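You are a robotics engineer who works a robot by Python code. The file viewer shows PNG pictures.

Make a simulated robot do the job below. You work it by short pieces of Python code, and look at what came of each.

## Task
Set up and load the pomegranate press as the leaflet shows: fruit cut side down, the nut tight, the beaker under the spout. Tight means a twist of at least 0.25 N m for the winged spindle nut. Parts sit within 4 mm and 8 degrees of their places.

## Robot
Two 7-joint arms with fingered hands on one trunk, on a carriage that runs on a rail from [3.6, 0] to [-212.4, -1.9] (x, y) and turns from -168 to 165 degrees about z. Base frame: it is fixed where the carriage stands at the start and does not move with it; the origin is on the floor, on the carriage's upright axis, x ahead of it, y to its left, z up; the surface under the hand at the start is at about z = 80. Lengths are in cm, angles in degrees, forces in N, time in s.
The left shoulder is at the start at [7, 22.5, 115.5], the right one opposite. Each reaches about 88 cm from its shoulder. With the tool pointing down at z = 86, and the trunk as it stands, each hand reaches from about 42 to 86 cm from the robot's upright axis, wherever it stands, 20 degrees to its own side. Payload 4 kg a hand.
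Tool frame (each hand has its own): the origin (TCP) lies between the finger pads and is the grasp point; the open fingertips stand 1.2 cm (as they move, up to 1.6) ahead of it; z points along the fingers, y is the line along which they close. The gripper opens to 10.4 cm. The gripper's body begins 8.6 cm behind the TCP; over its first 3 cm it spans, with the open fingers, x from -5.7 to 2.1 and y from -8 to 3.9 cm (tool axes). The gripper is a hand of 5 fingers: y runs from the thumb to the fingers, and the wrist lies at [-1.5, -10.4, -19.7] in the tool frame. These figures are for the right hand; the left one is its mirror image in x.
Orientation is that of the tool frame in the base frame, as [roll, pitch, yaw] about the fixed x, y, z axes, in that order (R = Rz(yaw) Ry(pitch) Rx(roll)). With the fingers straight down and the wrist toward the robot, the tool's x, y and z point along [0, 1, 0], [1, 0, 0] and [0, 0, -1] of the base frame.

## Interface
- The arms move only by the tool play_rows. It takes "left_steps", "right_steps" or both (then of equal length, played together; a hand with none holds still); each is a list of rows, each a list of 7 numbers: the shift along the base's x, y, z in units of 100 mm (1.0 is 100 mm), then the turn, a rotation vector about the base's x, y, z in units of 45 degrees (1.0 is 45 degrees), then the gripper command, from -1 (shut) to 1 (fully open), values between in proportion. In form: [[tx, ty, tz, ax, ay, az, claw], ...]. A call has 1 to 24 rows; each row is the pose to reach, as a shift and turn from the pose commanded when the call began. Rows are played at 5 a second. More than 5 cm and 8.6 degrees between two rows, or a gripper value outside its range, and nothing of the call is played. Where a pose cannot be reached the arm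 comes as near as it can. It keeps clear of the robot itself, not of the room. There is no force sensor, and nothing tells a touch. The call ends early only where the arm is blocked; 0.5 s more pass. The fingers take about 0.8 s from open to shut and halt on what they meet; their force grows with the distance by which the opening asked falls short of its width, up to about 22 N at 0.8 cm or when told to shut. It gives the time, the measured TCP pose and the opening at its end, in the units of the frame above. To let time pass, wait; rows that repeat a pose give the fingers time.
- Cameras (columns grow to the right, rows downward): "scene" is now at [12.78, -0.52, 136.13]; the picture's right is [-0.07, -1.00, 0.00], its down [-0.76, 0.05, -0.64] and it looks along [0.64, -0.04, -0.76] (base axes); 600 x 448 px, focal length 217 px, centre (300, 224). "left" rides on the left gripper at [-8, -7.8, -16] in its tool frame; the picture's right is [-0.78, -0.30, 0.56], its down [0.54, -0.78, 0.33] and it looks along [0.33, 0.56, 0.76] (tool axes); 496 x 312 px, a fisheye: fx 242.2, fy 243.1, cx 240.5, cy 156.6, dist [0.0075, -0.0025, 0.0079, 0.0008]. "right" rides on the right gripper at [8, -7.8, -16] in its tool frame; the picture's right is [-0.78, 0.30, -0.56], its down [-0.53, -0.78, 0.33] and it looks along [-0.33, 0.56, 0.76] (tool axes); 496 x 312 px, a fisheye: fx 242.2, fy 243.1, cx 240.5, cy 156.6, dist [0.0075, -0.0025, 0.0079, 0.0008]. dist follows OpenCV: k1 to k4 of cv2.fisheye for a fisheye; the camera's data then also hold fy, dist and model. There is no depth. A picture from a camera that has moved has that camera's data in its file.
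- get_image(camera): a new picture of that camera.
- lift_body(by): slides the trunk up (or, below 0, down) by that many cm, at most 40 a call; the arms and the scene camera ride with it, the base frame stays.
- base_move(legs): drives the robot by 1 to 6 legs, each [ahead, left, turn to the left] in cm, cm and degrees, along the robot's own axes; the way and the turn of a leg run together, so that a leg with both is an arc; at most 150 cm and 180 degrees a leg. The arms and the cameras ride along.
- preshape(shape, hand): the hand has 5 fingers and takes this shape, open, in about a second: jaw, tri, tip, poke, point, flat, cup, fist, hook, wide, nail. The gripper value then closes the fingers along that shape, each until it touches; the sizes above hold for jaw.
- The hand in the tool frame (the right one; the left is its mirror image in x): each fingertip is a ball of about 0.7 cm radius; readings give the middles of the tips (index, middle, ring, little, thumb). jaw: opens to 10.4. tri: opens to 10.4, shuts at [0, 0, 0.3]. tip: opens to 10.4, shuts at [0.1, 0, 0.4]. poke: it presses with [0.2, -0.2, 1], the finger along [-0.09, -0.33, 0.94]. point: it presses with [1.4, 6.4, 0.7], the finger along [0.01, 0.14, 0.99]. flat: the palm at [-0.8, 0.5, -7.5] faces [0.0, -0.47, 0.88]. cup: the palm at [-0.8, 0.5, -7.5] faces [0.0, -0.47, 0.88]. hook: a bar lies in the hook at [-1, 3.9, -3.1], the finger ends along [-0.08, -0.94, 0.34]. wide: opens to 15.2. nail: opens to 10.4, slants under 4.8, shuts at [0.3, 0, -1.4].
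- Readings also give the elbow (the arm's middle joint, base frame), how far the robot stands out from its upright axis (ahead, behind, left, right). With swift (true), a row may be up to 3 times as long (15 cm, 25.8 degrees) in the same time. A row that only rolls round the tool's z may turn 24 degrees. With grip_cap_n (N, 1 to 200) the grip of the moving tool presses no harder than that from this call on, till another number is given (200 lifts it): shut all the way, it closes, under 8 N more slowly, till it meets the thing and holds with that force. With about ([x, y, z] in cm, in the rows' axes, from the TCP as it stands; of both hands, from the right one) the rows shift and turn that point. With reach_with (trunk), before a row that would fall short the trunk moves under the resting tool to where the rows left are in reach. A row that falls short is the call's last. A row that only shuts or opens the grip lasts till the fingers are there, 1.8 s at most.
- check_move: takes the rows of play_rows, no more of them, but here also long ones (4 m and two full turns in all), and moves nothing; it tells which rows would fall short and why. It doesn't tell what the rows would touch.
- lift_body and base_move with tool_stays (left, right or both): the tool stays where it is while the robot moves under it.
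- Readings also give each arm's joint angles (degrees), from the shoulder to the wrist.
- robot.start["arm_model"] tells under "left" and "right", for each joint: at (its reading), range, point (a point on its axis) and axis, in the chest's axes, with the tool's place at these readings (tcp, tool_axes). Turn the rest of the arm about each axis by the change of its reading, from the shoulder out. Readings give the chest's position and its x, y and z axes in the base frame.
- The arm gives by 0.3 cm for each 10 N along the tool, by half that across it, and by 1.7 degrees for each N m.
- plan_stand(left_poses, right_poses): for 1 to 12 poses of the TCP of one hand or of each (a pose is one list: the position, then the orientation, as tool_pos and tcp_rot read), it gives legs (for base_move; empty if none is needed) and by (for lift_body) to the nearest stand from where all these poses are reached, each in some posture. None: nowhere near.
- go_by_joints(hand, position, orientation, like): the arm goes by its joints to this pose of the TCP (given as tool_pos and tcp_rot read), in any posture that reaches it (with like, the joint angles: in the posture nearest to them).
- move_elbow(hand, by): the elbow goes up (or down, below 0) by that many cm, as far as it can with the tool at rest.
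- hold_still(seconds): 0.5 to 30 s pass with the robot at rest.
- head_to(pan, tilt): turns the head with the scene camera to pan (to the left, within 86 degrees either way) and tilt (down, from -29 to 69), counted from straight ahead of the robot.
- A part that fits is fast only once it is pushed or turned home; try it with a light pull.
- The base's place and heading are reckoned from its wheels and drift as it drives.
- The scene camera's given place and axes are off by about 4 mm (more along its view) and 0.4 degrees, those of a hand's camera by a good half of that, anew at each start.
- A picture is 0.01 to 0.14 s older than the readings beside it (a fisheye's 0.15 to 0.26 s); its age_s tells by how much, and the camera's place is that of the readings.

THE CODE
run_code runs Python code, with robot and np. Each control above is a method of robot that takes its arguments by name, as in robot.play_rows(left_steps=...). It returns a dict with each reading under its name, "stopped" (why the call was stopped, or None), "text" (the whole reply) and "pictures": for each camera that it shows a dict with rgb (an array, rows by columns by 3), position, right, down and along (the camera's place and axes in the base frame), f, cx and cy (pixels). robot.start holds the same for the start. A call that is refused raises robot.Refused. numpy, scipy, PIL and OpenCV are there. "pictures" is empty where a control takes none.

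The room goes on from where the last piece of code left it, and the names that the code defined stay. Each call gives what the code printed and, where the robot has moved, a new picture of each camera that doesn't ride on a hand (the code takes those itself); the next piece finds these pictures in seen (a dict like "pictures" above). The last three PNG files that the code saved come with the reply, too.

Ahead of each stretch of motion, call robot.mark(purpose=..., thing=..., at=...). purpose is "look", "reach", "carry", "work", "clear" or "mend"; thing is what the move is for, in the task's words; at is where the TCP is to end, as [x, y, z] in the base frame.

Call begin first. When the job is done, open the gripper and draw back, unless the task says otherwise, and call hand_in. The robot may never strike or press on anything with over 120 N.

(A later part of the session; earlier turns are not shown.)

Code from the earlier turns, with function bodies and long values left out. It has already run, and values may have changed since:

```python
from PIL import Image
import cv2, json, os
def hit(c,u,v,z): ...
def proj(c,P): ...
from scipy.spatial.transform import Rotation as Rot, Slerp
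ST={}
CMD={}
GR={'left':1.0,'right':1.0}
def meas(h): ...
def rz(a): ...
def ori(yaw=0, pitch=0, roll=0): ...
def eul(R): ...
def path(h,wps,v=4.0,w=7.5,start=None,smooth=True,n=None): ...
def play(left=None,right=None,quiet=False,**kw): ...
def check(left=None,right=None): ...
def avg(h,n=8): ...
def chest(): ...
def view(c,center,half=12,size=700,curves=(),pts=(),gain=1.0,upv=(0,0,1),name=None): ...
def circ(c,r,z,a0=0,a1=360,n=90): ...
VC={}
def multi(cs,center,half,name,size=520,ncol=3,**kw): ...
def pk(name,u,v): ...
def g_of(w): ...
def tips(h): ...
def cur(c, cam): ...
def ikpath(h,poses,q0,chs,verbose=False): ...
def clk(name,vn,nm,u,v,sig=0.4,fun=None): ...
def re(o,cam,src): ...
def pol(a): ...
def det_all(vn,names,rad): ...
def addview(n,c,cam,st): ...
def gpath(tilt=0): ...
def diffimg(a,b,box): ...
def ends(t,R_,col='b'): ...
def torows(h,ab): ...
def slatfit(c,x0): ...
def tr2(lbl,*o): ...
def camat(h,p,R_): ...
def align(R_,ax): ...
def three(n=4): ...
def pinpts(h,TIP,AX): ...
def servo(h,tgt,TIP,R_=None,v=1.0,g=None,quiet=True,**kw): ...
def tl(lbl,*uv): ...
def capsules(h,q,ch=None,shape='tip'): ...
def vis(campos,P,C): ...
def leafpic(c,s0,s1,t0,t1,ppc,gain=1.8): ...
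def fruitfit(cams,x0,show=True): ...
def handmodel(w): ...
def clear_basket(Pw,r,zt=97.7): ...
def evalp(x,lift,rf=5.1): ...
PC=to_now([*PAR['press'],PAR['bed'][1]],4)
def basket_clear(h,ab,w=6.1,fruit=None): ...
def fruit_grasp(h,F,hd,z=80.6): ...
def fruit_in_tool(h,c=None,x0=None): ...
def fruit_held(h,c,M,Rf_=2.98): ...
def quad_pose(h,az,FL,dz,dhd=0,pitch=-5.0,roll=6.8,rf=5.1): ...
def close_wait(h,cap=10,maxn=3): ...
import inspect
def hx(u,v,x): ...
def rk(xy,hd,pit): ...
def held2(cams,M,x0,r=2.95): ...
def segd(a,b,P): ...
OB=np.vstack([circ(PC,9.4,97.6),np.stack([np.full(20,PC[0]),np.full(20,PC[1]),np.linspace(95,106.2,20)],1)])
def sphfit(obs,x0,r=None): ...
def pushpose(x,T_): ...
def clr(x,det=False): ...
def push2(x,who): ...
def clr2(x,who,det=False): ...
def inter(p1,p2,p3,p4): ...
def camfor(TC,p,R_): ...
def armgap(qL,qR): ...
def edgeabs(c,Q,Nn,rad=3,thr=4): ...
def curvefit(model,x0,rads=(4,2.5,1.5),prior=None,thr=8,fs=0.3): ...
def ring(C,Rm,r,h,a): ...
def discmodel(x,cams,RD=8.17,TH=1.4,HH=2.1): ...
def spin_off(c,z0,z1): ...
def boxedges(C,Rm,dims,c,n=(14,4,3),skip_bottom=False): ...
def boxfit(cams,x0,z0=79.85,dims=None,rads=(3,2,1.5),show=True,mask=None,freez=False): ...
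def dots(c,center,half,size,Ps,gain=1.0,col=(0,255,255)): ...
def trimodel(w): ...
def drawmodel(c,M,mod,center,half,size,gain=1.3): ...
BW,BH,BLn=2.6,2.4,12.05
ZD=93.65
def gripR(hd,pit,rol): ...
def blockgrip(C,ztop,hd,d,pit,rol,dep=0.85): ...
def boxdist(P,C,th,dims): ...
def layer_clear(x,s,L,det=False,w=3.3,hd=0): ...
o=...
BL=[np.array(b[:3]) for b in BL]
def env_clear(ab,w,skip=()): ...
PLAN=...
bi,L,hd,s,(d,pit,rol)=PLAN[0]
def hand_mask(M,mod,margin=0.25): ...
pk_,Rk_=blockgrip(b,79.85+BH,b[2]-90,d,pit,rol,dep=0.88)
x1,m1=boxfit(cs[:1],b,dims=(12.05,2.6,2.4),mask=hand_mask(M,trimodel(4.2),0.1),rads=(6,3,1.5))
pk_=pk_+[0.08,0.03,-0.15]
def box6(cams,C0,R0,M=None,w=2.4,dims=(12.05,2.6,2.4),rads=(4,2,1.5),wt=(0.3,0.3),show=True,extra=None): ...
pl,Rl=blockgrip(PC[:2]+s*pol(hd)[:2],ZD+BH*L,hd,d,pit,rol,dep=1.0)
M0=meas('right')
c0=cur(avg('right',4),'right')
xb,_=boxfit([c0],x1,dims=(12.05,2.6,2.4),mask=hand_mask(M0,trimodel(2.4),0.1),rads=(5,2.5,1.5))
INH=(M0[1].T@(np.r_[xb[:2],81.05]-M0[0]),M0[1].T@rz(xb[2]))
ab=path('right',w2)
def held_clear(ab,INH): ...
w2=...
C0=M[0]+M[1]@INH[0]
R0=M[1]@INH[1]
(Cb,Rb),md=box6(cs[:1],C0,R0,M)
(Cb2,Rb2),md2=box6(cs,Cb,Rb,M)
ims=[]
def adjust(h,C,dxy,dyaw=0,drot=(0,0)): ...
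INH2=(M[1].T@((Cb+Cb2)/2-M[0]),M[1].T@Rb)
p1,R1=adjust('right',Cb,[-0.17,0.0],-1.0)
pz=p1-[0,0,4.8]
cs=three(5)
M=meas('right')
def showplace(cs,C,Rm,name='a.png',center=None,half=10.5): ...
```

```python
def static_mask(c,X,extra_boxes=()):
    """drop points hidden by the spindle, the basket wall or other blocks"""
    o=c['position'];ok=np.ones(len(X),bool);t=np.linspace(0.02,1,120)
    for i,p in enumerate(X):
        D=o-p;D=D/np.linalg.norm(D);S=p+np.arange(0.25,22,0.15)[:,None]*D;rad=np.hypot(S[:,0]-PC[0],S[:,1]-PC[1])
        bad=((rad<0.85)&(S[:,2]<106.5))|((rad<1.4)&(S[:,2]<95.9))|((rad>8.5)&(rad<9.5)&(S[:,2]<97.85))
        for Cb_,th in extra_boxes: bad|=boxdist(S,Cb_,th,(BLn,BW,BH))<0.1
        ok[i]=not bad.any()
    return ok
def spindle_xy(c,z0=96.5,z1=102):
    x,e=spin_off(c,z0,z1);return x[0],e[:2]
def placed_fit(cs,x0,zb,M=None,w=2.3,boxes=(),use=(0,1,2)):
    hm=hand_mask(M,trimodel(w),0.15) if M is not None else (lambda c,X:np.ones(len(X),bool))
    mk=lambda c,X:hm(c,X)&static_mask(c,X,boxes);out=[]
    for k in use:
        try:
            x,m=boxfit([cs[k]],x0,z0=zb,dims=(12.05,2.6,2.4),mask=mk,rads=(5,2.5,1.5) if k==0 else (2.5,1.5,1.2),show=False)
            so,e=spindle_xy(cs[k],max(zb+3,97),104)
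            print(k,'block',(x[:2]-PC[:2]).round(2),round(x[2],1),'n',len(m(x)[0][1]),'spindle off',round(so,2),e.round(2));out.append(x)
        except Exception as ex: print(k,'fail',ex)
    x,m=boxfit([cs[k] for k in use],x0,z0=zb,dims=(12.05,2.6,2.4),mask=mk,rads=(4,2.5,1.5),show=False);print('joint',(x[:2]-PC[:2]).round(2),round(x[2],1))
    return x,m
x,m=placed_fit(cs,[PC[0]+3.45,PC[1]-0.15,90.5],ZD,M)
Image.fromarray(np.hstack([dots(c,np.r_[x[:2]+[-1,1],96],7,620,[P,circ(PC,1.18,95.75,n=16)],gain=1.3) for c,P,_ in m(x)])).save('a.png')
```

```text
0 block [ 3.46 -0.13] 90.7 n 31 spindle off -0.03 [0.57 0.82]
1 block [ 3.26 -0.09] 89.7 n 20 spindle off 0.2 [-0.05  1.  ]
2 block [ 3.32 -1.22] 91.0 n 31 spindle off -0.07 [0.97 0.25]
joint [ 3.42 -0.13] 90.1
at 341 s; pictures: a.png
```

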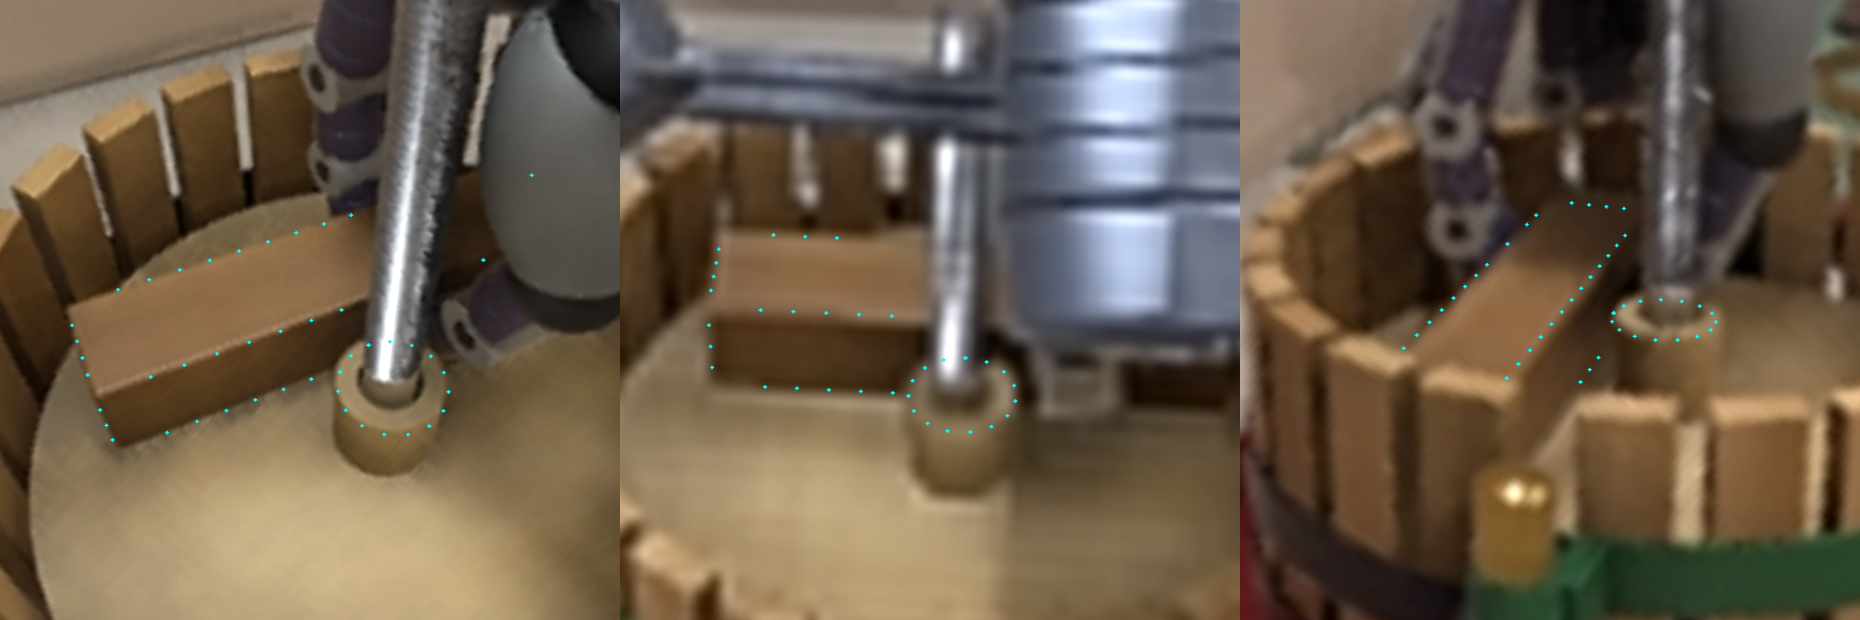

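```python
pz=pz+[0.1,0.08,-0.12]
play(right=[(pz,R1,-1)]*2,quiet=True);M=meas('right');print(M[0]-pz,M[0]+M[1]@INH2[0]-np.r_[PC[:2],0])
robot.mark(purpose='clear',thing='first wooden block',at=[float(v) for v in pz+[0,-3,8]])
play(right=[(pz,R1,g_of(3.1))]*2,grip_cap_n=3,quiet=True);print(tips('right'),ST['right_gripper_width'])
c1=three(3);M1=meas('right')
x,m=placed_fit(c1,[PC[0]+3.5,PC[1]-0.1,90.3],ZD,M1,w=3.1,use=(0,1))
PLACED=[(np.r_[x[:2],ZD+1.2],x[2])]
bi,L,hd,s,(d,pit,rol)=PLAN[1];b=BL[bi];pk_,Rk_=blockgrip(b,79.85+BH,b[2]-90,d,pit,rol,dep=0.95)
wps=[(pz+[0,-0.1,1.8],R1,None,1.0),(pz+[-0.2,-1.2,5.5],R1,None,2.0),(np.array([59.5,-10,103]),ori(-14,7,3),None,3.5),(np.array([45,-25,95]),ori(-72,-4,2),g_of(3.8),4.2),(pk_+[0,0,6],Rk_,None,3),(pk_+[0,0,4.5],Rk_,None,1.0)]
ab=path('right',wps);print(len(ab));print(env_clear(ab,3.4,[3])[:,[0,1,3,4]].T.round(1));r=check(right=ab)
```

```text
TEXT: ["right joints allow a turn about the tool's z of: [290.0, -60.0]"]
[-0.05  0.05 -0.07] [ 3.43 -0.02 94.66]
TEXT: ["right joints allow a turn about the tool's z of: [290.0, -60.0]"]
[[ 64.61   0.96  95.34]
 [ 64.63  -0.72  95.48]
 [ 60.67  -2.66 101.77]
 [ 60.41  -3.86 102.09]
 [ 59.99   0.17  94.66]] 3.08
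0 block [ 3.6  -0.06] 91.4 n 33 spindle off -0.05 [0.58 0.82]
1 block [3.41 0.02] 91.5 n 20 spindle off 0.18 [-0.05  1.  ]
joint [ 3.6  -0.05] 91.6
19
[[ 0.5  1.   1.8  3.   3.   3.6  4.7  5.6  7.1  9.  11.  13.  15.  16.  16.  15.9 16.4 16.7 16.3]
 [ 0.4  0.8  1.6  2.7  5.8  8.9 11.4 12.2 12.3 12.6 13.3 14.4 15.8 17.7 19.4 20.9 22.9 23.9 23.9]
 [ 4.4  5.2  6.   5.5  3.7  3.9  4.2  4.6  5.9  8.  10.6 12.8 15.  16.1 15.7 15.3 15.4 15.6 15.2]
 [20.1 20.8 21.7 22.2 21.1 20.5 19.6 18.3 17.1 16.1 15.2 14.2 13.2 12.  10.2  7.7  5.3  3.7  2.7]]
19 rows: every row is in reach
right fingertips at the last pose, as now bent (base frame): [[42.1, -30.5, 85.4], [40.4, -30.6, 85.4], [38.5, -28.7, 92.6], [37.3, -28.5, 93.1], [41.3, -25.9, 86.1]]
at 343 s; pictures: scene
```

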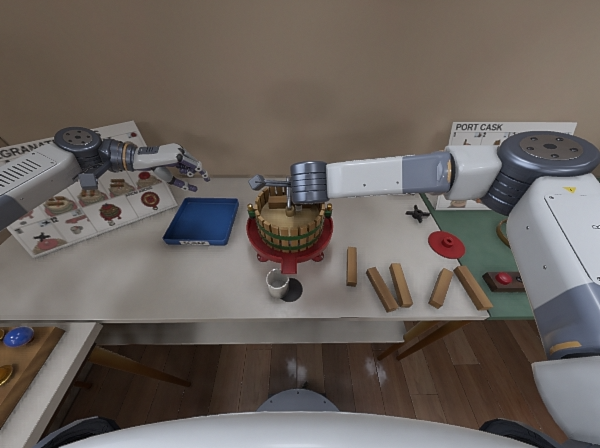

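```python
play(right=path('right',wps[:2]),grip_cap_n=200,quiet=True)
robot.mark(purpose='reach',thing='second wooden block',at=[float(v) for v in pk_])
play(right=path('right',wps[2:]))
cs=three(5);M=meas('right');print(tips('right'))
x,m=placed_fit(cs,[PC[0]+3.6,PC[1]-0.05,91.3],ZD,None,use=(1,2))
def look_block(cs,b,w=3.8):
    M=meas('right')
    x1,m1=boxfit(cs[:1],b,dims=(12.05,2.6,2.4),mask=hand_mask(M,trimodel(w),0.1),rads=(6,3,1.5))
    g=(M[0]+M[1]@[0,0,.35])[:2]
    print('d',round((x1[:2]-g)@pol(x1[2])[:2],2),'lat',round((x1[:2]-g)@pol(x1[2]-90)[:2],2))
    return x1,dots(cs[0],np.r_[x1[:2],82],9,620,[m1(x1)[0][1]],gain=1.2)
x1,im=look_block(cs,b)
Image.fromarray(np.hstack([im]+[dots(c,np.r_[PC[:2],96],10,620,[P],gain=1.3) for c,P,_ in m(x)])).save('a.png')
```

```text
TEXT: ["right joints allow a turn about the tool's z of: [290.0, -60.0]"]
TEXT: ["right joints allow a turn about the tool's z of: [220.0, -40.0]"]
right t 347.5 pos [ 41.33 -28.32  86.09] err [ 0.09  0.17 -0.06] rot err 0.3 w 3.6 J [99.8, 53.1, -121.1, 131.2, -107.5, 98.6, -9.0] elb [31.96, -48.7, 118.85]
[[ 42.17 -30.87  85.41]
 [ 40.42 -30.83  85.36]
 [ 38.68 -28.16  91.69]
 [ 37.59 -28.11  92.27]
 [ 41.29 -25.69  86.06]]
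1 block [3.45 0.1 ] 91.0 n 47 spindle off 0.19 [-0.05  1.  ]
2 block [ 3.35 -0.47] 91.0 n 35 spindle off -0.1 [0.97 0.25]
joint [3.4  0.09] 90.9
box [ 44.03 -28.28  -1.82] 0.13 49
d 2.69 lat -0.09
at 348 s; pictures: scene, a.png
```

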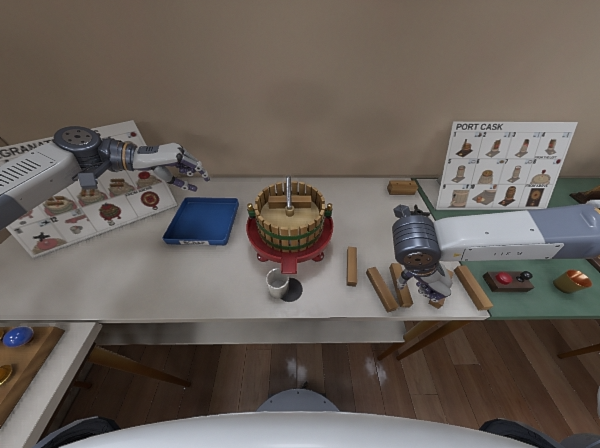

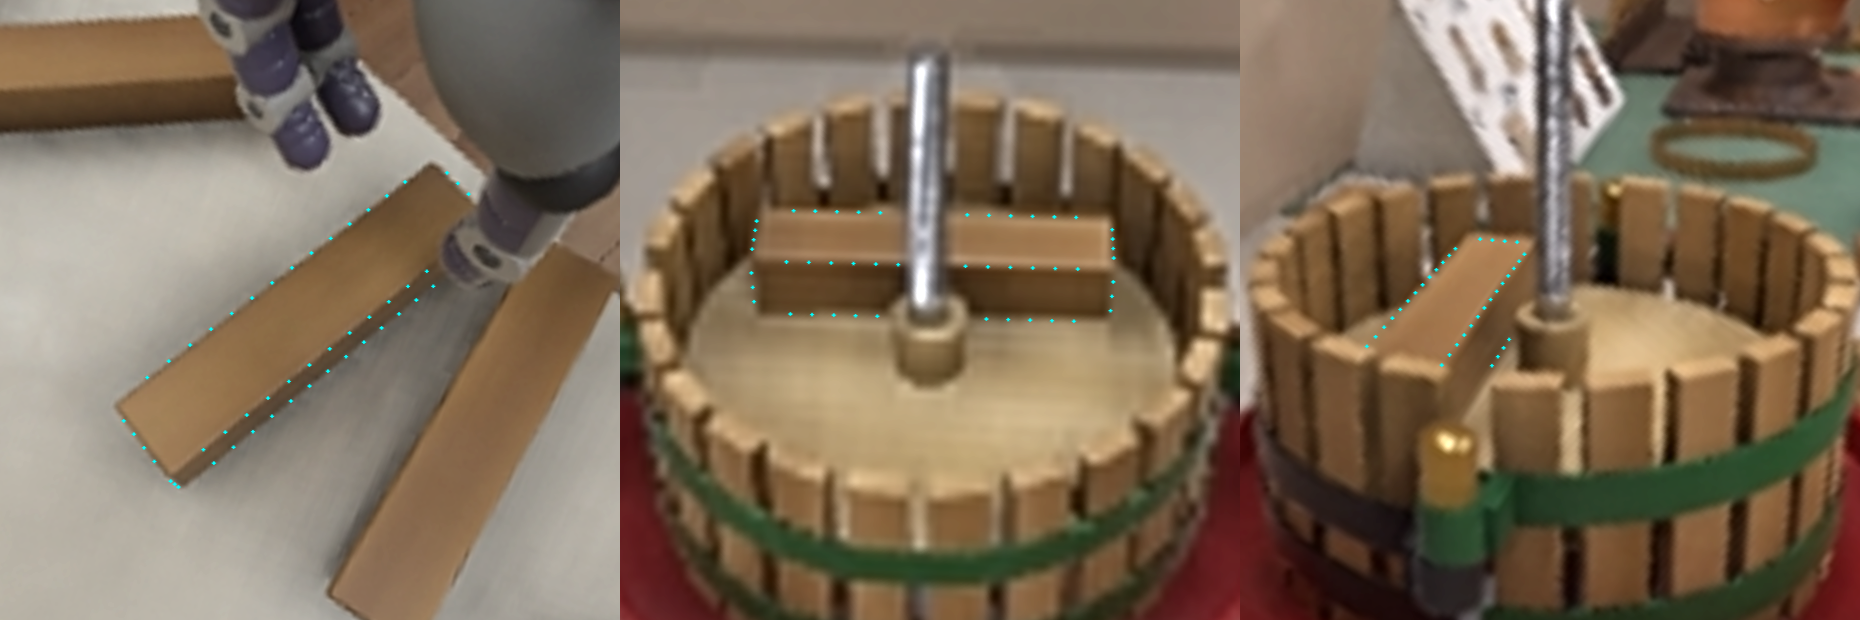

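```python
def pick_block(bi,x1,grip,dep=0.95):
    d,pit,rol=grip;M=meas('right');e=M[0]-CMD['right'][0]
    b=0.7*np.array(x1)+0.3*BL[bi];b[2]=x1[2]
    pk_,Rk_=blockgrip(b,79.85+BH,b[2]-90,d,pit,rol,dep=dep);pk_=pk_-np.r_[0.6*e[:2],0]
    play(right=path('right',[(pk_+[0,0,1.5],Rk_,None,1.6),(pk_,Rk_,None,0.75)]),quiet=True);print(tips('right')[[0,1,4]])
    play(right=[(pk_,Rk_,-1)]*7,grip_cap_n=10,quiet=True);w1=ST['right_gripper_width'];print(ST['time'],w1)
    if w1>2.35: play(right=[(pk_,Rk_,-1)]*3,quiet=True);print(ST['time'],ST['right_gripper_width'])
    M0=meas('right');c0=cur(avg('right',4),'right')
    xb,m=boxfit([c0],x1,dims=(12.05,2.6,2.4),mask=hand_mask(M0,trimodel(2.4),0.1),rads=(6,3,1.5))
    INH=(M0[1].T@(np.r_[xb[:2],81.05]-M0[0]),M0[1].T@rz(xb[2]));print('in hand',INH[0],eul(INH[1]))
    Image.fromarray(dots(c0,np.r_[xb[:2],82],9,620,[m(xb)[0][1]],gain=1.2)).save('a.png')
    return pk_,Rk_,INH
def place_pose(INH,L,hd,s,grip):
    Rl=ori(hd,grip[1],grip[2]);Rb=Rl@INH[1];yaw=np.degrees(np.arctan2(Rb[1,0],Rb[0,0]))
    Rl=rz(((hd+90)-yaw+180)%360-180)@Rl
    C=np.r_[PC[:2]+[-0.05,0.03]+s*pol(hd)[:2],ZD+BH*(L-0.5)]
    return C-Rl@INH[0],Rl,C
pk_,Rk_,INH=pick_block(bi,x1,(d,pit,rol))
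pl,Rl,Ct=place_pose(INH,L,hd,s,(d,pit,rol))
w2=[(pk_+[0,0,1.5],Rk_,-1,0.8),(pk_+[0.5,0.5,7],Rk_,-1,2.5),(np.array([46,-18,99]),ori(-55,pit,rol),-1,4),(np.array([52.5,-7.5,103]),ori(-8,pit,rol),-1,3.5),(pl+[-0.25,-0.6,6.2],Rl,-1,2.5),(pl+[0,-0.1,5],Rl,-1,0.7)]
ab=path('right',w2);print(len(ab));print(env_clear(ab,2.6,[3,2])[:,[0,1,3,4]].T.round(1));print(held_clear(ab,INH));print(env_clear([(pl,Rl,0)],3.2)[0][:2]);r=check(right=ab)
```

```text
TEXT: ["right joints allow a turn about the tool's z of: [210.0, -70.0]"]
[[ 41.68 -30.86  80.89]
 [ 39.93 -30.82  80.84]
 [ 40.8  -25.68  81.54]]
TEXT: ["right joints allow a turn about the tool's z of: [210.0, -70.0]"]
350.6 2.14
box [ 44.09 -28.53  -2.17] 0.28 42
in hand [3.19 0.24 0.55] [173.49  -1.23   0.72]
20
[[15.4 15.5 15.9 16.6 15.6 15.  15.2 14.9 13.4 11.9 10.   8.   6.2  4.8  4.1  3.7  3.2  3.3  2.9  2.5]
 [23.9 23.9 23.6 23.4 21.1 18.8 17.1 16.  15.5 15.  14.7 14.6 14.2 11.9  9.5  7.   4.4  1.8  1.3  1.1]
 [14.2 14.4 14.8 15.6 15.  15.  15.7 15.8 13.8 11.7  9.8  8.   6.5  5.6  5.3  4.9  4.7  5.5  5.5  5.4]
 [ 1.   1.4  3.2  5.5  7.4  9.3 11.1 13.2 15.3 16.  16.7 17.3 18.  18.9 20.  20.7 21.2 22.1 21.8 21.5]]
[[21.8 21.8 21.5 21.2 18.3 15.1 12.   9.   6.2  3.8  1.9  1.5  2.1  2.7  3.4  3.3  2.7  2.2  1.6  1.2]
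 [30.7 30.6 30.4 30.1 27.2 24.  20.9 17.9 15.1 12.7 10.5  8.7  6.6  4.7  3.5  2.9  2.7  2.1  2.   1.8]]
[0.14 0.97]
20 rows: every row is in reach
right fingertips at the last pose, as now bent (base frame): [[56.9, 0.0, 99.7], [57.0, -1.8, 99.7], [55.2, -3.6, 106.6], [55.2, -4.7, 107.1], [53.3, -0.9, 100.2]]
at 351 s; pictures: scene, a.png
```

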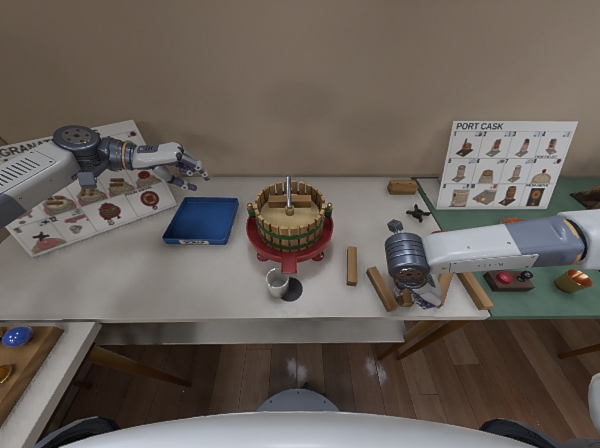

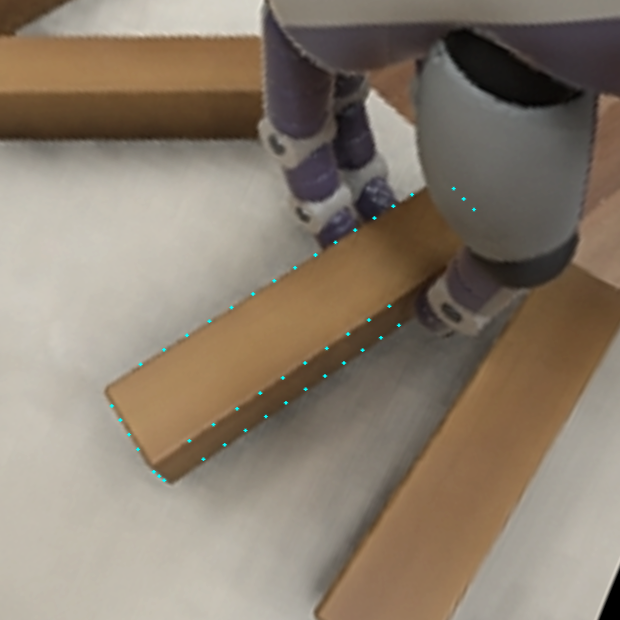

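```python
robot.mark(purpose='carry',thing='second wooden block',at=[float(v) for v in pl])
play(right=ab)
def hover_fit(INH,boxes=()):
    cs=three(6);M=meas('right')
    C0=M[0]+M[1]@INH[0];R0=M[1]@INH[1];ex=lambda c,X:static_mask(c,X,boxes)
    (Cb,Rb),md=box6(cs[:1],C0,R0,M,extra=ex)
    print('right only',Cb-np.r_[PC[:2],0],eul(Rb),M[1].T@(Cb-M[0]))
    (Cb2,Rb2),md2=box6(cs,Cb,Rb,M,extra=ex,rads=(2.5,1.5,1.2))
    print('all',Cb2-np.r_[PC[:2],0],eul(Rb2),M[1].T@(Cb2-M[0]))
    for k in range(3):
        try: print('spindle',k,spindle_xy(cs[k],102,105.5),end='; ')
        except Exception as e: pass
    ims=[]
    for c,P,_ in md2:
        im,vc=view(c,np.r_[PC[:2]*0.5+Cb[:2]*0.5,Cb[2]],10.5,620,curves=[circ(PC,1.18,95.75),circ(PC,0.53,106.15)],gain=1.2)
        for q in proj(vc,P): cv2.circle(im,(int(q[0]*16),int(q[1]*16)),20,(0,255,255),-1,cv2.LINE_AA,4)
        ims.append(im)
    Image.fromarray(np.hstack(ims)).save('a.png')
    return cs,M,Cb,Rb,Cb2,Rb2
cs,M,Cb,Rb,Cb2,Rb2=hover_fit(INH)
```

```text
TEXT: ["right joints allow a turn about the tool's z of: [300.0, -60.0]"]
right t 355.1 pos [ 55.35  -0.81 100.35] err [0.13 0.14 0.01] rot err 0.5 w 2.17 J [108.1, 22.5, -102.0, 107.8, -106.6, 76.3, -92.1] elb [40.94, -33.91, 125.61]
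box6 delta [ 0.07 -0.16 -0.76 -2.28  3.27  0.3 ] 0.16 47
right only [-3.46 -0.09 99.09] [ 2.98  2.36 90.59] [3.01 0.39 1.29]
box6 delta [-0.25 -0.04  0.41  0.62  3.96 -0.09] 0.25 124
all [-3.71 -0.13 99.5 ] [ 6.94  1.69 90.64] [2.98 0.1  0.91]
spindle 0 (np.float64(-0.03596040672749015), array([0.41, 0.91])); spindle 1 (np.float64(0.007332262185442619), array([-0.05,  1.  ])); spindle 2 (np.float64(-0.11228710557742543), array([0.97, 0.25]));
at 355 s; pictures: scene, a.png
```

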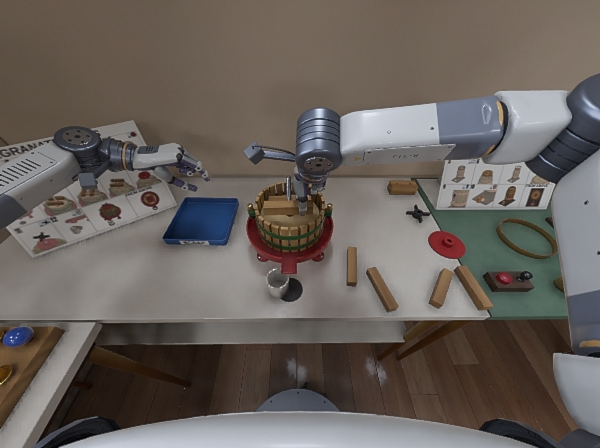

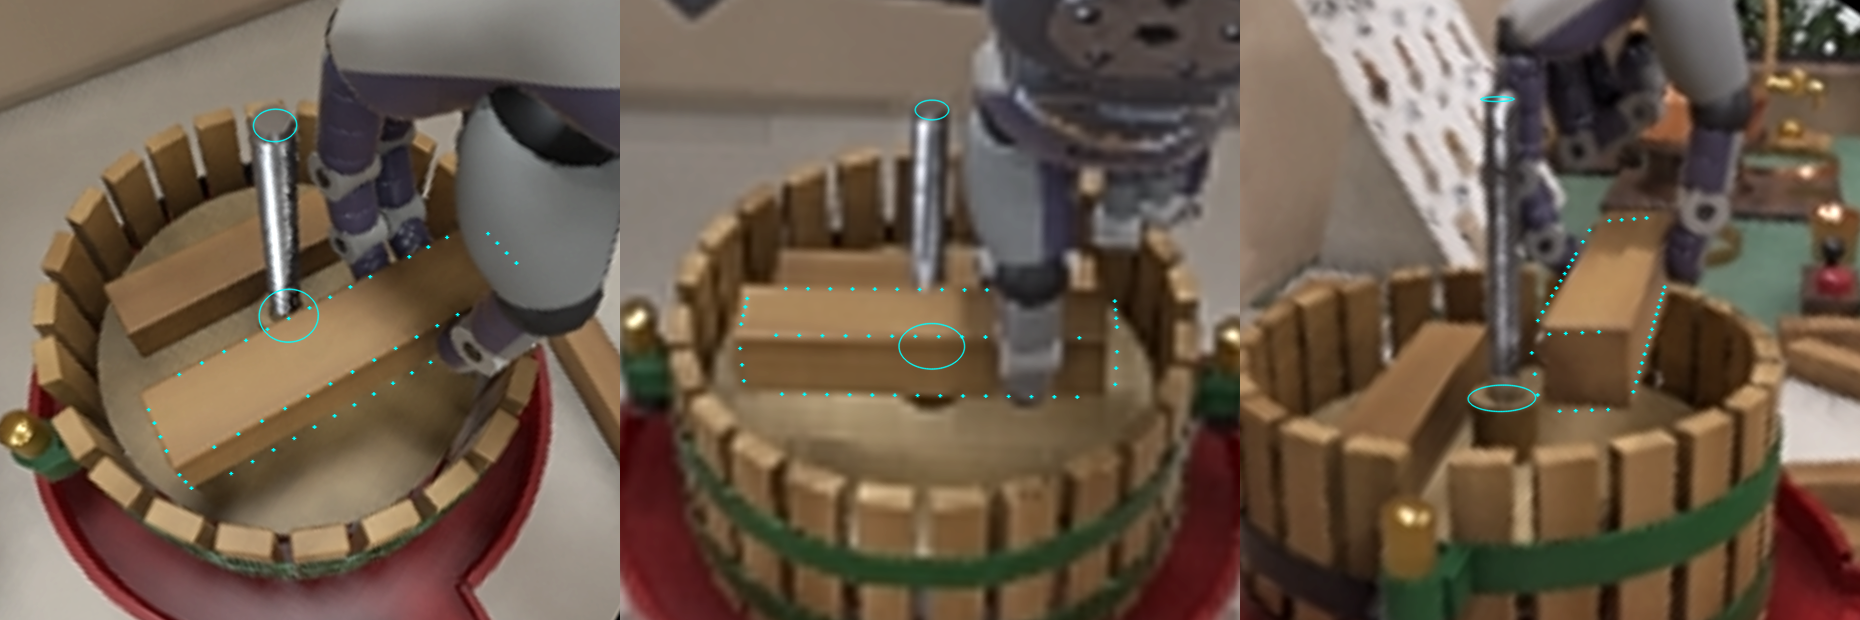

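```python
multi(cs,Cb2+[0,3,0],5,'b.png',size=620,gain=1.3)
```

```text
at 355 s; pictures: b.png
```

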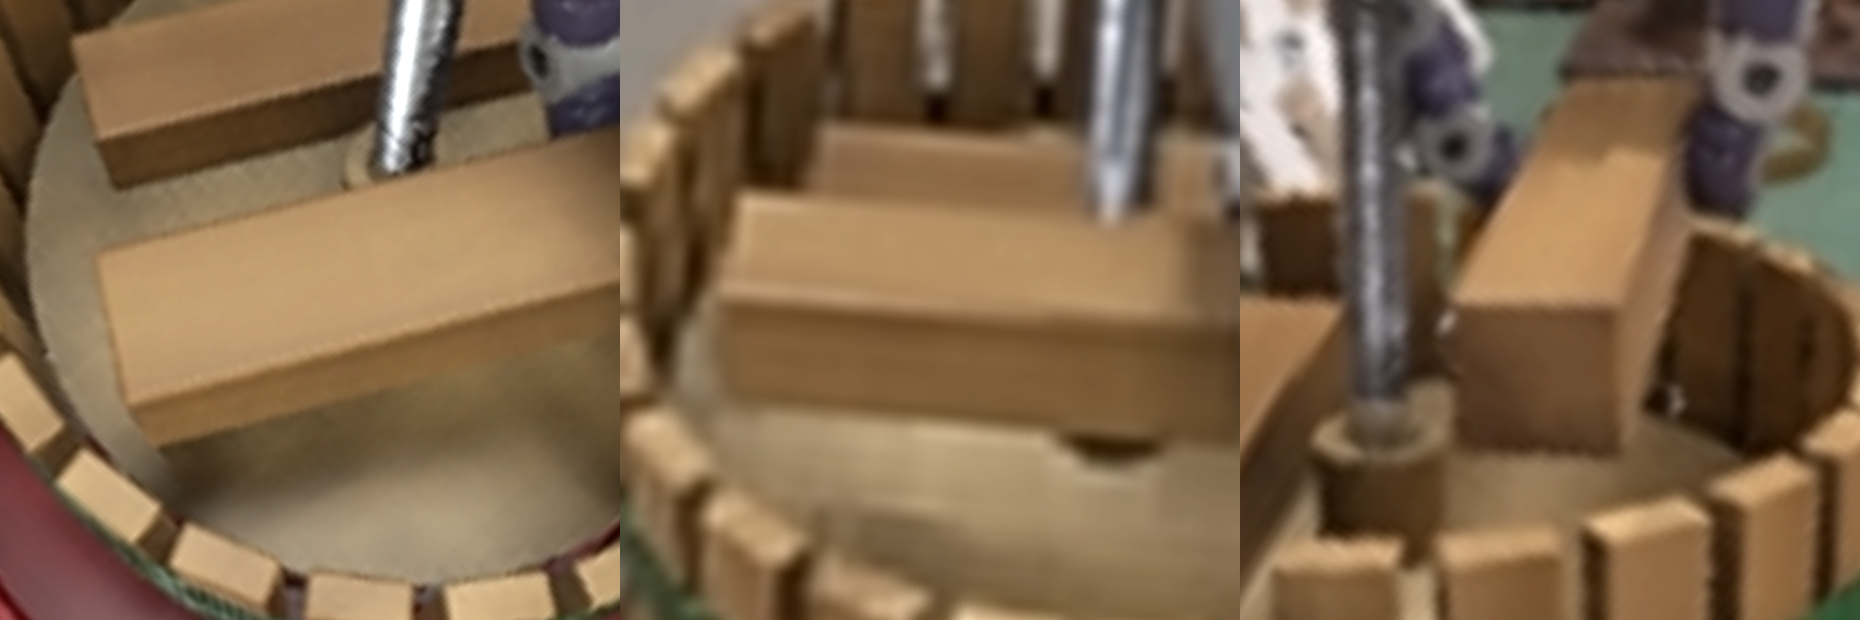

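```python
n='b.png';O=np.r_[PC[:2],0]
A=tr2('top far',pk(n,97,255),pk(n,738,197),pk(n,1451,305))-O
B_=tr2('top near',pk(n,130,408),pk(n,718,299),pk(n,1617,308))-O
C_=tr2('bot near',pk(n,161,448),pk(n,728,398),pk(n,1618,452))-O
print(A,B_,C_,np.linalg.norm(A-B_),np.linalg.norm(B_-C_))
A1_=tr2('blk1 top far',pk(n,71,38),pk(n,825,125))-O;print(A1_)
va=VC[n][0];print(hit(va,97,143,96.0)-O,hit(va,117,189,93.65)-O,hit(va,71,38,96.0)-O,hit(va,97,143,95.9)-O)
```

```text
top far [ 56.37   8.35 100.67] 2.4
top near [ 53.91   8.27 100.71] 1.8
bot near [53.87  8.17 98.44] 1.7
[ -2.64   6.02 100.67] [ -5.11   5.95 100.71] [-5.15  5.85 98.44] 2.466935244316361 2.270187402773911
blk1 top far [63.64  8.3  96.01] 0.3
[ 4.62  5.98 96.01]
[ 2.05  5.92 96.  ] [ 2.13  5.86 93.65] [ 4.62  6.01 96.  ] [ 2.1   5.93 95.9 ]
at 355 s; pictures: none, as the robot has not moved
```

```python
BW,BH=2.56,2.32
DIM=(12.05,BW,BH)
import re
for f in (placed_fit,look_block,pick_block,showplace,box6):
    src=inspect.getsource(f).replace('(12.05,2.6,2.4)','DIM').replace('[12.05,2.6,2.4]','DIM').replace('[6.025,1.3,1.2]','np.array(DIM)/2').replace('81.05','81.0')
    exec(src,globals())
Cb=np.r_[PC[:2]+[-3.8,-0.04],99.75];INH2=(M[1].T@(Cb-M[0]),None)
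p1,R1=adjust('right',Cb,[0.2,0.08],-0.5,(1.0,0))
pz=p1-[0,0,4.95]
print(pz-O,env_clear([(pz,R1,0)],3.1)[0][:2])
play(right=path('right',[(p1-[0,0,3.7],R1,-1,1.25),(pz,R1,-1,0.42)]))
cs=three(5);M=meas('right');print(tips('right'))
print('block by hand',M[0]+M[1]@INH2[0]-O)
x,m=placed_fit(cs,[PC[0]-3.7,PC[1],90],ZD,M)
Image.fromarray(np.hstack([dots(c,np.r_[x[:2]+[2,0],96],9,620,[P,circ(PC,1.18,95.75,n=16)],gain=1.3) for c,P,_ in m(x)])).save('a.png')
```

```text
[-3.62 -3.2  95.33] [0.31 1.09]
TEXT: ["right joints allow a turn about the tool's z of: [310.0, -60.0]"]
right t 356.7 pos [55.43 -0.87 95.37] err [0.03 0.01 0.04] rot err 0.4 w 2.16 J [103.8, 22.6, -105.8, 108.7, -112.8, 72.3, -87.9] elb [41.53, -34.19, 123.48]
[[ 57.01   0.06  94.78]
 [ 57.1   -1.8   94.75]
 [ 55.76  -3.68 101.88]
 [ 55.76  -4.87 102.3 ]
 [ 53.51  -0.86  95.3 ]]
block by hand [-3.69 -0.09 94.85]
0 block [-3.67 -0.17] 90.2 n 44 spindle off -0.02 [0.37 0.93]
1 block [-3.63  0.12] 89.9 n 29 spindle off 0.03 [-0.05  1.  ]
2 block [-3.82 -0.8 ] 89.3 n 18 spindle off -0.15 [0.97 0.25]
joint [-3.67 -0.17] 90.1
at 357 s; pictures: scene, a.png
```

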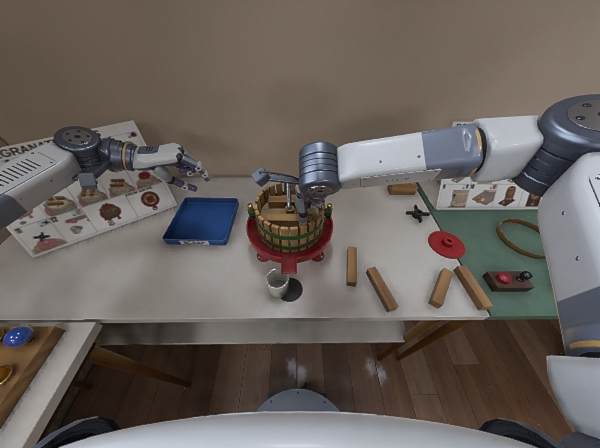

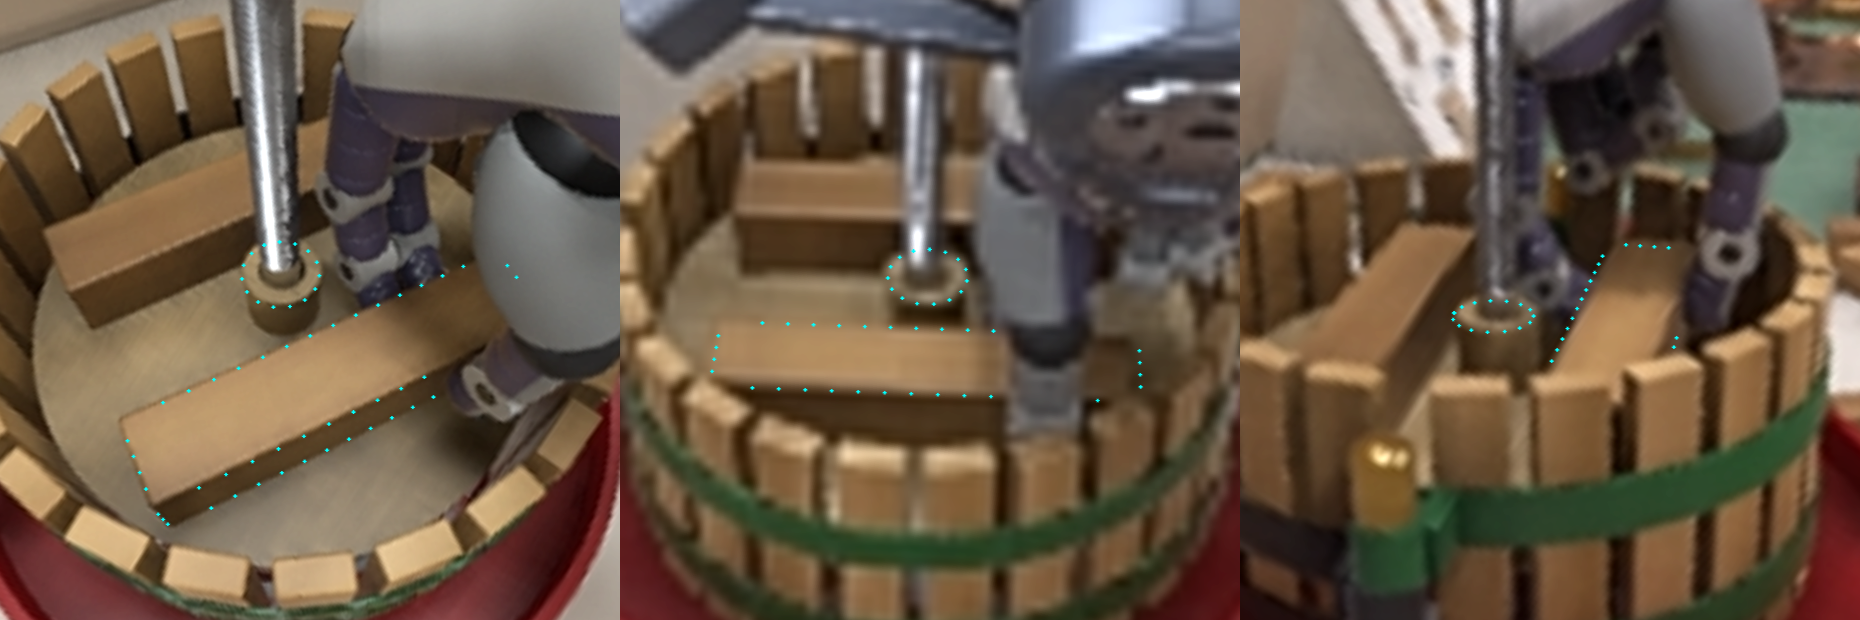

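```python
def release_block(pz,R1,name,x0,zb,boxes=(),w=3.1):
    robot.mark(purpose='clear',thing=name,at=[float(v) for v in pz+[0,0,6]])
    play(right=[(pz,R1,g_of(w))]*2,grip_cap_n=3,quiet=True);print(tips('right')[[0,1,4]],ST['right_gripper_width'])
    c1=three(3);M1=meas('right')
    return placed_fit(c1,x0,zb,M1,w=w,use=(0,1),boxes=boxes)
pz=pz+[0.02,0.05,-0.1]
x,m=release_block(pz,R1,'second wooden block',x,ZD)
PLACED=[(np.r_[PC[:2]+[3.5,0],ZD+BH/2],91.2),(np.r_[x[:2],ZD+BH/2],x[2])]
bi,L,hd,s,(d,pit,rol)=PLAN[2];b=BL[bi];pk_,Rk_=blockgrip(b,79.85+BH,b[2]-90,d,pit,rol,dep=1.0)
wps=[(pz+[0.05,0,1.8],R1,None,1.0),(pz+[0,-0.8,5.5],R1,None,2.0),(np.array([50.5,-9,101.5]),ori(-16,-4,3),None,3.5),(np.array([42.5,-20.5,93]),ori(-62,0,5),g_of(3.8),4.2),(pk_+[0,0,6],Rk_,None,3),(pk_+[0,0,4.5],Rk_,None,1.0)]
ab=path('right',wps);print(len(ab));ec=env_clear(ab,3.3,[3,2]);print(ec[:,[0,1,3,4]].T.round(1));r=check(right=ab)
```

```text
TEXT: ["right joints allow a turn about the tool's z of: [310.0, -60.0]"]
[[57.53  0.12 94.71]
 [57.33 -1.69 94.55]
 [53.01 -0.76 95.08]] 2.93
0 block [-3.56 -0.23] 90.3 n 46 spindle off -0.01 [0.39 0.92]
1 block [-3.67 -0.01] 90.3 n 28 spindle off 0.18 [-0.05  1.  ]
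joint [-3.57 -0.23] 90.2
17
[[ 0.6  0.9  1.4  2.5  2.   2.6  4.4  6.1  8.3 10.8 12.9 14.1 13.8 12.6 11.8 11.3 10.8]
 [ 1.   1.1  1.5  2.1  5.4  9.  12.2 14.7 14.8 14.8 15.  15.6 16.5 17.  17.9 18.3 18.3]
 [ 3.1  3.9  4.6  4.7  3.6  4.4  5.5  6.7  8.4 10.6 13.1 15.4 16.3 14.9 13.6 13.  12.6]
 [18.5 19.2 20.3 21.3 19.9 18.9 17.9 16.3 15.  13.7 12.5 11.2  9.9  7.6  5.2  3.8  2.9]]
17 rows: every row is in reach
right fingertips at the last pose, as now bent (base frame): [[42.4, -25.0, 85.7], [40.6, -25.3, 85.5], [37.8, -23.6, 92.3], [36.6, -23.8, 92.7], [40.2, -20.8, 85.7]]
at 358 s; pictures: scene
```

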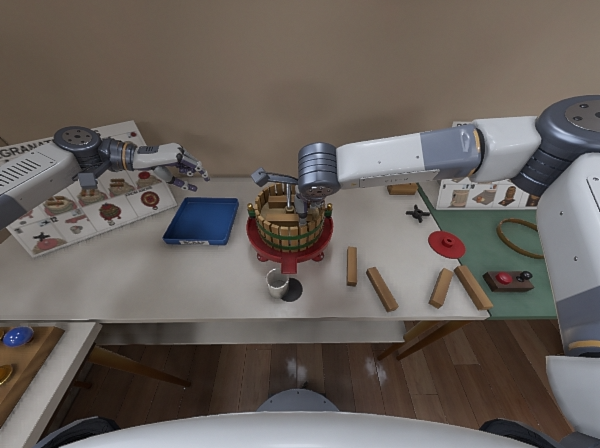

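```python
play(right=path('right',wps[:2]),grip_cap_n=200,quiet=True)
robot.mark(purpose='reach',thing='third wooden block',at=[float(v) for v in pk_])
play(right=path('right',wps[2:]))
cs=three(6);M=meas('right');print(tips('right')[[0,1,4]])
xa,ma=placed_fit(cs,[PC[0]+3.5,PC[1],91],ZD,None,use=(1,2))
xb,mb=placed_fit(cs,[PC[0]-3.6,PC[1]-0.1,90],ZD,None,use=(1,2))
x1,im=look_block(cs,b)
Image.fromarray(np.hstack([im]+[dots(c,np.r_[PC[:2],96],10,620,[P,P2],gain=1.3) for (c,P,_),(_,P2,_) in zip(ma(xa),mb(xb))])).save('a.png')
```

```text
TEXT: ["right joints allow a turn about the tool's z of: [300.0, -60.0]"]
TEXT: ["right joints allow a turn about the tool's z of: [220.0, -20.0]"]
right t 361.9 pos [ 40.93 -23.05  85.99] err [ 0.03  0.13 -0.03] rot err 0.2 w 3.56 J [99.1, 38.5, -124.8, 136.3, -115.2, 101.4, -4.2] elb [37.55, -42.28, 119.38]
[[ 42.54 -25.21  85.72]
 [ 40.81 -25.78  85.57]
 [ 40.19 -20.54  85.69]]
1 block [3.51 0.1 ] 91.9 n 47 spindle off 0.18 [-0.05  1.  ]
2 block [ 3.39 -0.62] 91.4 n 34 spindle off -0.11 [0.97 0.25]
joint [3.42 0.09] 91.7
1 block [-3.59  0.19] 89.9 n 37 spindle off 0.18 [-0.05  1.  ]
2 block [-3.78 -0.63] 88.8 n 23 spindle off -0.11 [0.97 0.25]
joint [-3.61 -0.12] 89.9
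box [ 42.83 -22.74  15.7 ] 0.28 44
d 1.88 lat 0.22
at 362 s; pictures: scene, a.png
```

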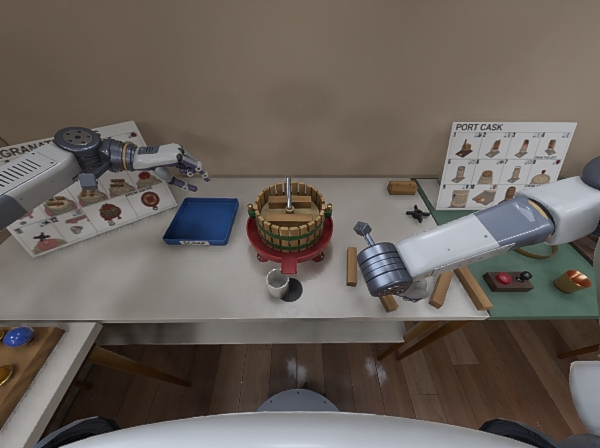

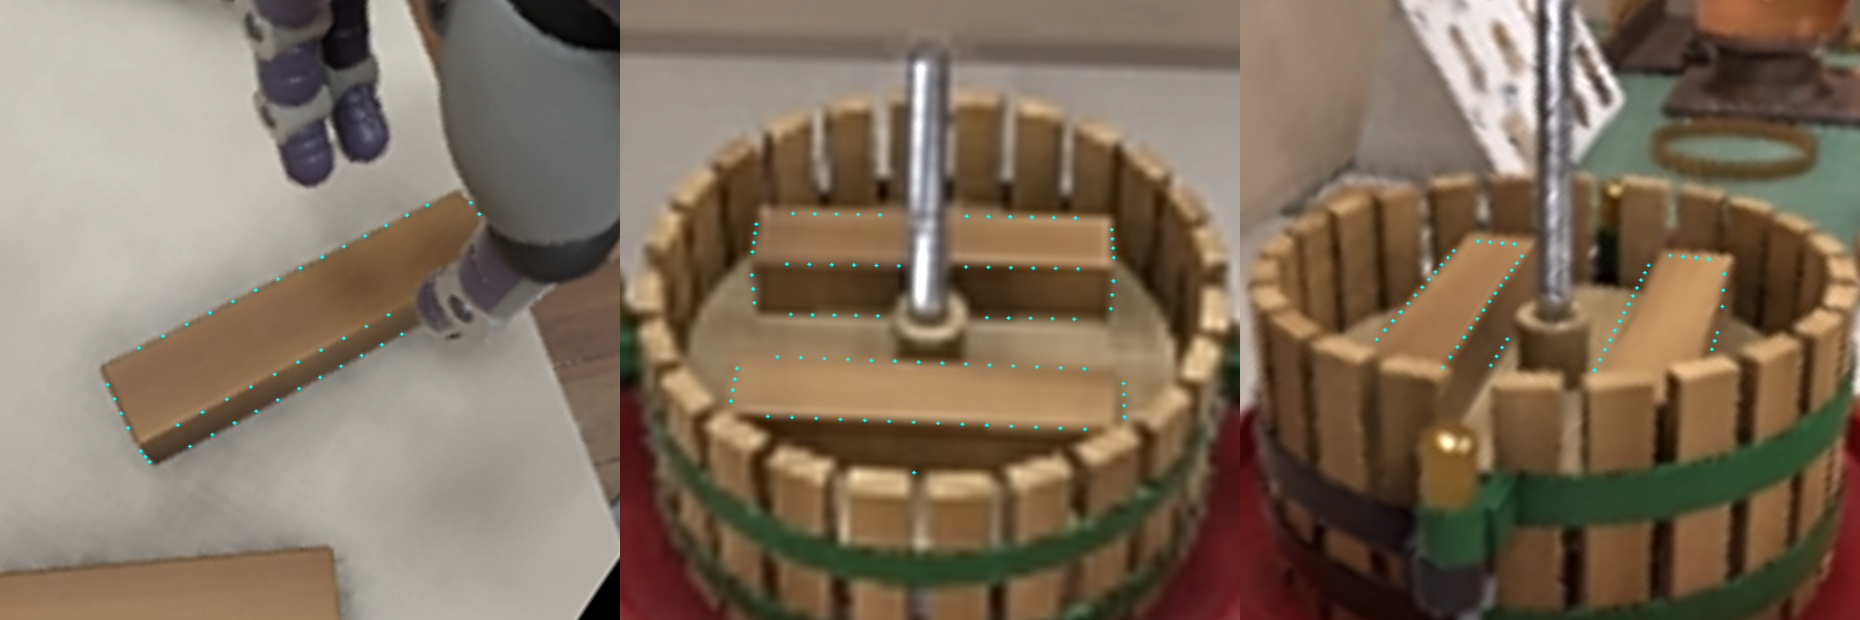

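```python
pk_,Rk_,INH=pick_block(bi,x1,(d,pit,rol),dep=1.0)
pl,Rl,Ct=place_pose(INH,L,hd,s,(d,pit,rol));print(pl-O)
w2=[(pk_+[0,0,1.5],Rk_,-1,0.8),(pk_+[0.3,0.3,7],Rk_,-1,2.5),(np.array([44.5,-16,100.5]),ori(-82,pit,rol),-1,4),(np.array([52,-6,104]),Rl,-1,3.5),(pl+[-0.9,-0.6,4.8],Rl,-1,2.5),(pl+[-0.1,-0.1,3.5],Rl,-1,0.8)]
ab=path('right',w2);print(len(ab));print(env_clear(ab,2.6,[3,2,1])[:,[0,1,3,4]].T.round(1));print(held_clear(ab,INH));print(env_clear([(pl,Rl,0)],3.2)[0][:2]);r=check(right=ab+[(pl,Rl,-1)])
o=ikpath('right',[(a[0],a[1]) for a in ab]+[(pl,Rl)],ST['right_joint angles'],[chest()]*(len(ab)+1));print(o[-1])
print([round(float(min(segd(a,b_,OB).min()-r_ for a,b_,r_ in capsules('right',q[:7])[:3])),1) for q in o]);print([armgap(np.array(ST['left_joint angles']),q[:7]) for q in o[-5:]])
```

```text
TEXT: ["right joints allow a turn about the tool's z of: [220.0, -50.0]"]
[[ 42.43 -25.45  81.15]
 [ 40.7  -26.02  81.  ]
 [ 40.08 -20.78  81.12]]
TEXT: ["right joints allow a turn about the tool's z of: [220.0, -50.0]"]
365.1 2.09
box [ 42.81 -22.79  17.29] 0.27 39
in hand [2.01 0.06 0.6 ] [-179.79   -4.9    -1.31]
[-2.1  -3.46 97.56]
16
Traceback (most recent call last):
  File "code194", line 4, in <module>
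    ab=path('right',w2);print(len(ab));print(env_clear(ab,2.6,[3,2,1])[:,[0,1,3,4]].T.round(1));print(held_clear(ab,INH));print(env_clear([(pl,Rl,0)],3.2)[0][:2]);r=check(right=ab+[(pl,Rl,-1)])
                                             ~~~~~~~~~^^^^^^^^^^^^^^^^
  File "code176", line 11, in env_clear
    out.append([a.min(),b.min(),pan[rad>9].min(),pin.min(),bl,bk.min()])
                                ~~~~~~~~~~~~~~^^
ValueError: zero-size array to reduction operation minimum which has no identity
at 365 s; pictures: scene, a.png
```

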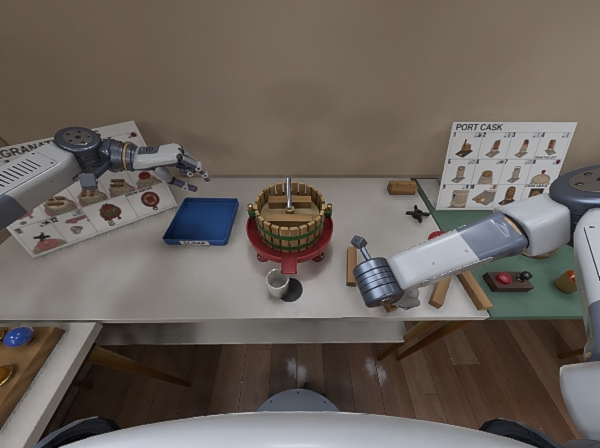

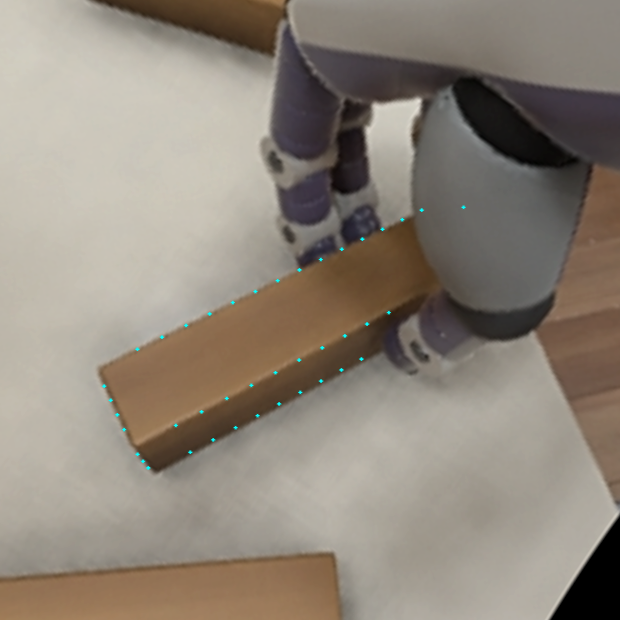

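```python
src=inspect.getsource(env_clear).replace('pan[rad>9].min()','np.r_[pan[rad>9],99].min()');exec(src,globals())
ab=path('right',w2);print(len(ab));print(env_clear(ab,2.6,[3,2,1])[:,[0,1,3,4]].T.round(1));print(held_clear(ab,INH));print(env_clear([(pl,Rl,0)],3.2)[0][:2]);r=check(right=ab+[(pl,Rl,-1)])
o=ikpath('right',[(a[0],a[1]) for a in ab]+[(pl,Rl)],ST['right_joint angles'],[chest()]*(len(ab)+1));print(o[-1])
print([round(float(min(segd(a,b_,OB).min()-r_ for a,b_,r_ in capsules('right',q[:7])[:3])),1) for q in o]);print([armgap(np.array(ST['left_joint angles']),q[:7]) for q in o[-5:]])
```

```text
16
[[ 9.8 10.  10.7 11.8 12.4 13.9 13.  11.4  8.5  6.1  5.   4.9  4.2  3.7  3.3  3. ]
 [18.5 18.5 18.3 18.1 16.4 15.1 14.6 14.5 13.1 11.9  8.7  6.   3.7  1.7  1.3  0.9]
 [11.6 11.8 12.4 13.4 14.1 15.6 15.1 13.5 11.1  9.2  7.7  6.7  5.7  5.3  4.9  4.6]
 [ 5.4  5.7  6.3  7.6  9.1 11.6 14.8 17.4 18.3 19.4 20.8 21.6 21.8 22.1 21.7 21.3]]
[[15.3 15.3 15.1 14.9 13.2 11.2  9.3  7.2  4.8  3.6  4.2  4.4  3.7  3.   2.4  1.9]
 [24.2 24.1 24.  23.8 22.  20.1 18.1 16.  13.1 10.3  7.8  5.7  4.   2.3  2.1  1.8]]
[0.56 0.72]
17 rows: every row is in reach
right fingertips at the last pose, as now bent (base frame): [[57.8, -2.8, 97.2], [56.0, -2.9, 97.0], [53.9, -0.4, 103.6], [52.7, -0.3, 104.1], [57.0, 0.8, 97.2]]
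[ 112.96   -5.34 -120.07   76.75  -73.74  100.85  -16.46    0.  ]
[14.8, 15.0, 15.6, 16.4, 16.5, 17.1, 18.3, 19.0, 17.0, 15.6, 14.8, 14.1, 13.1, 12.5, 11.9, 11.3, 8.4]
[19.4, 17.1, 16.5, 15.9, 14.2]
at 365 s; pictures: scene
```

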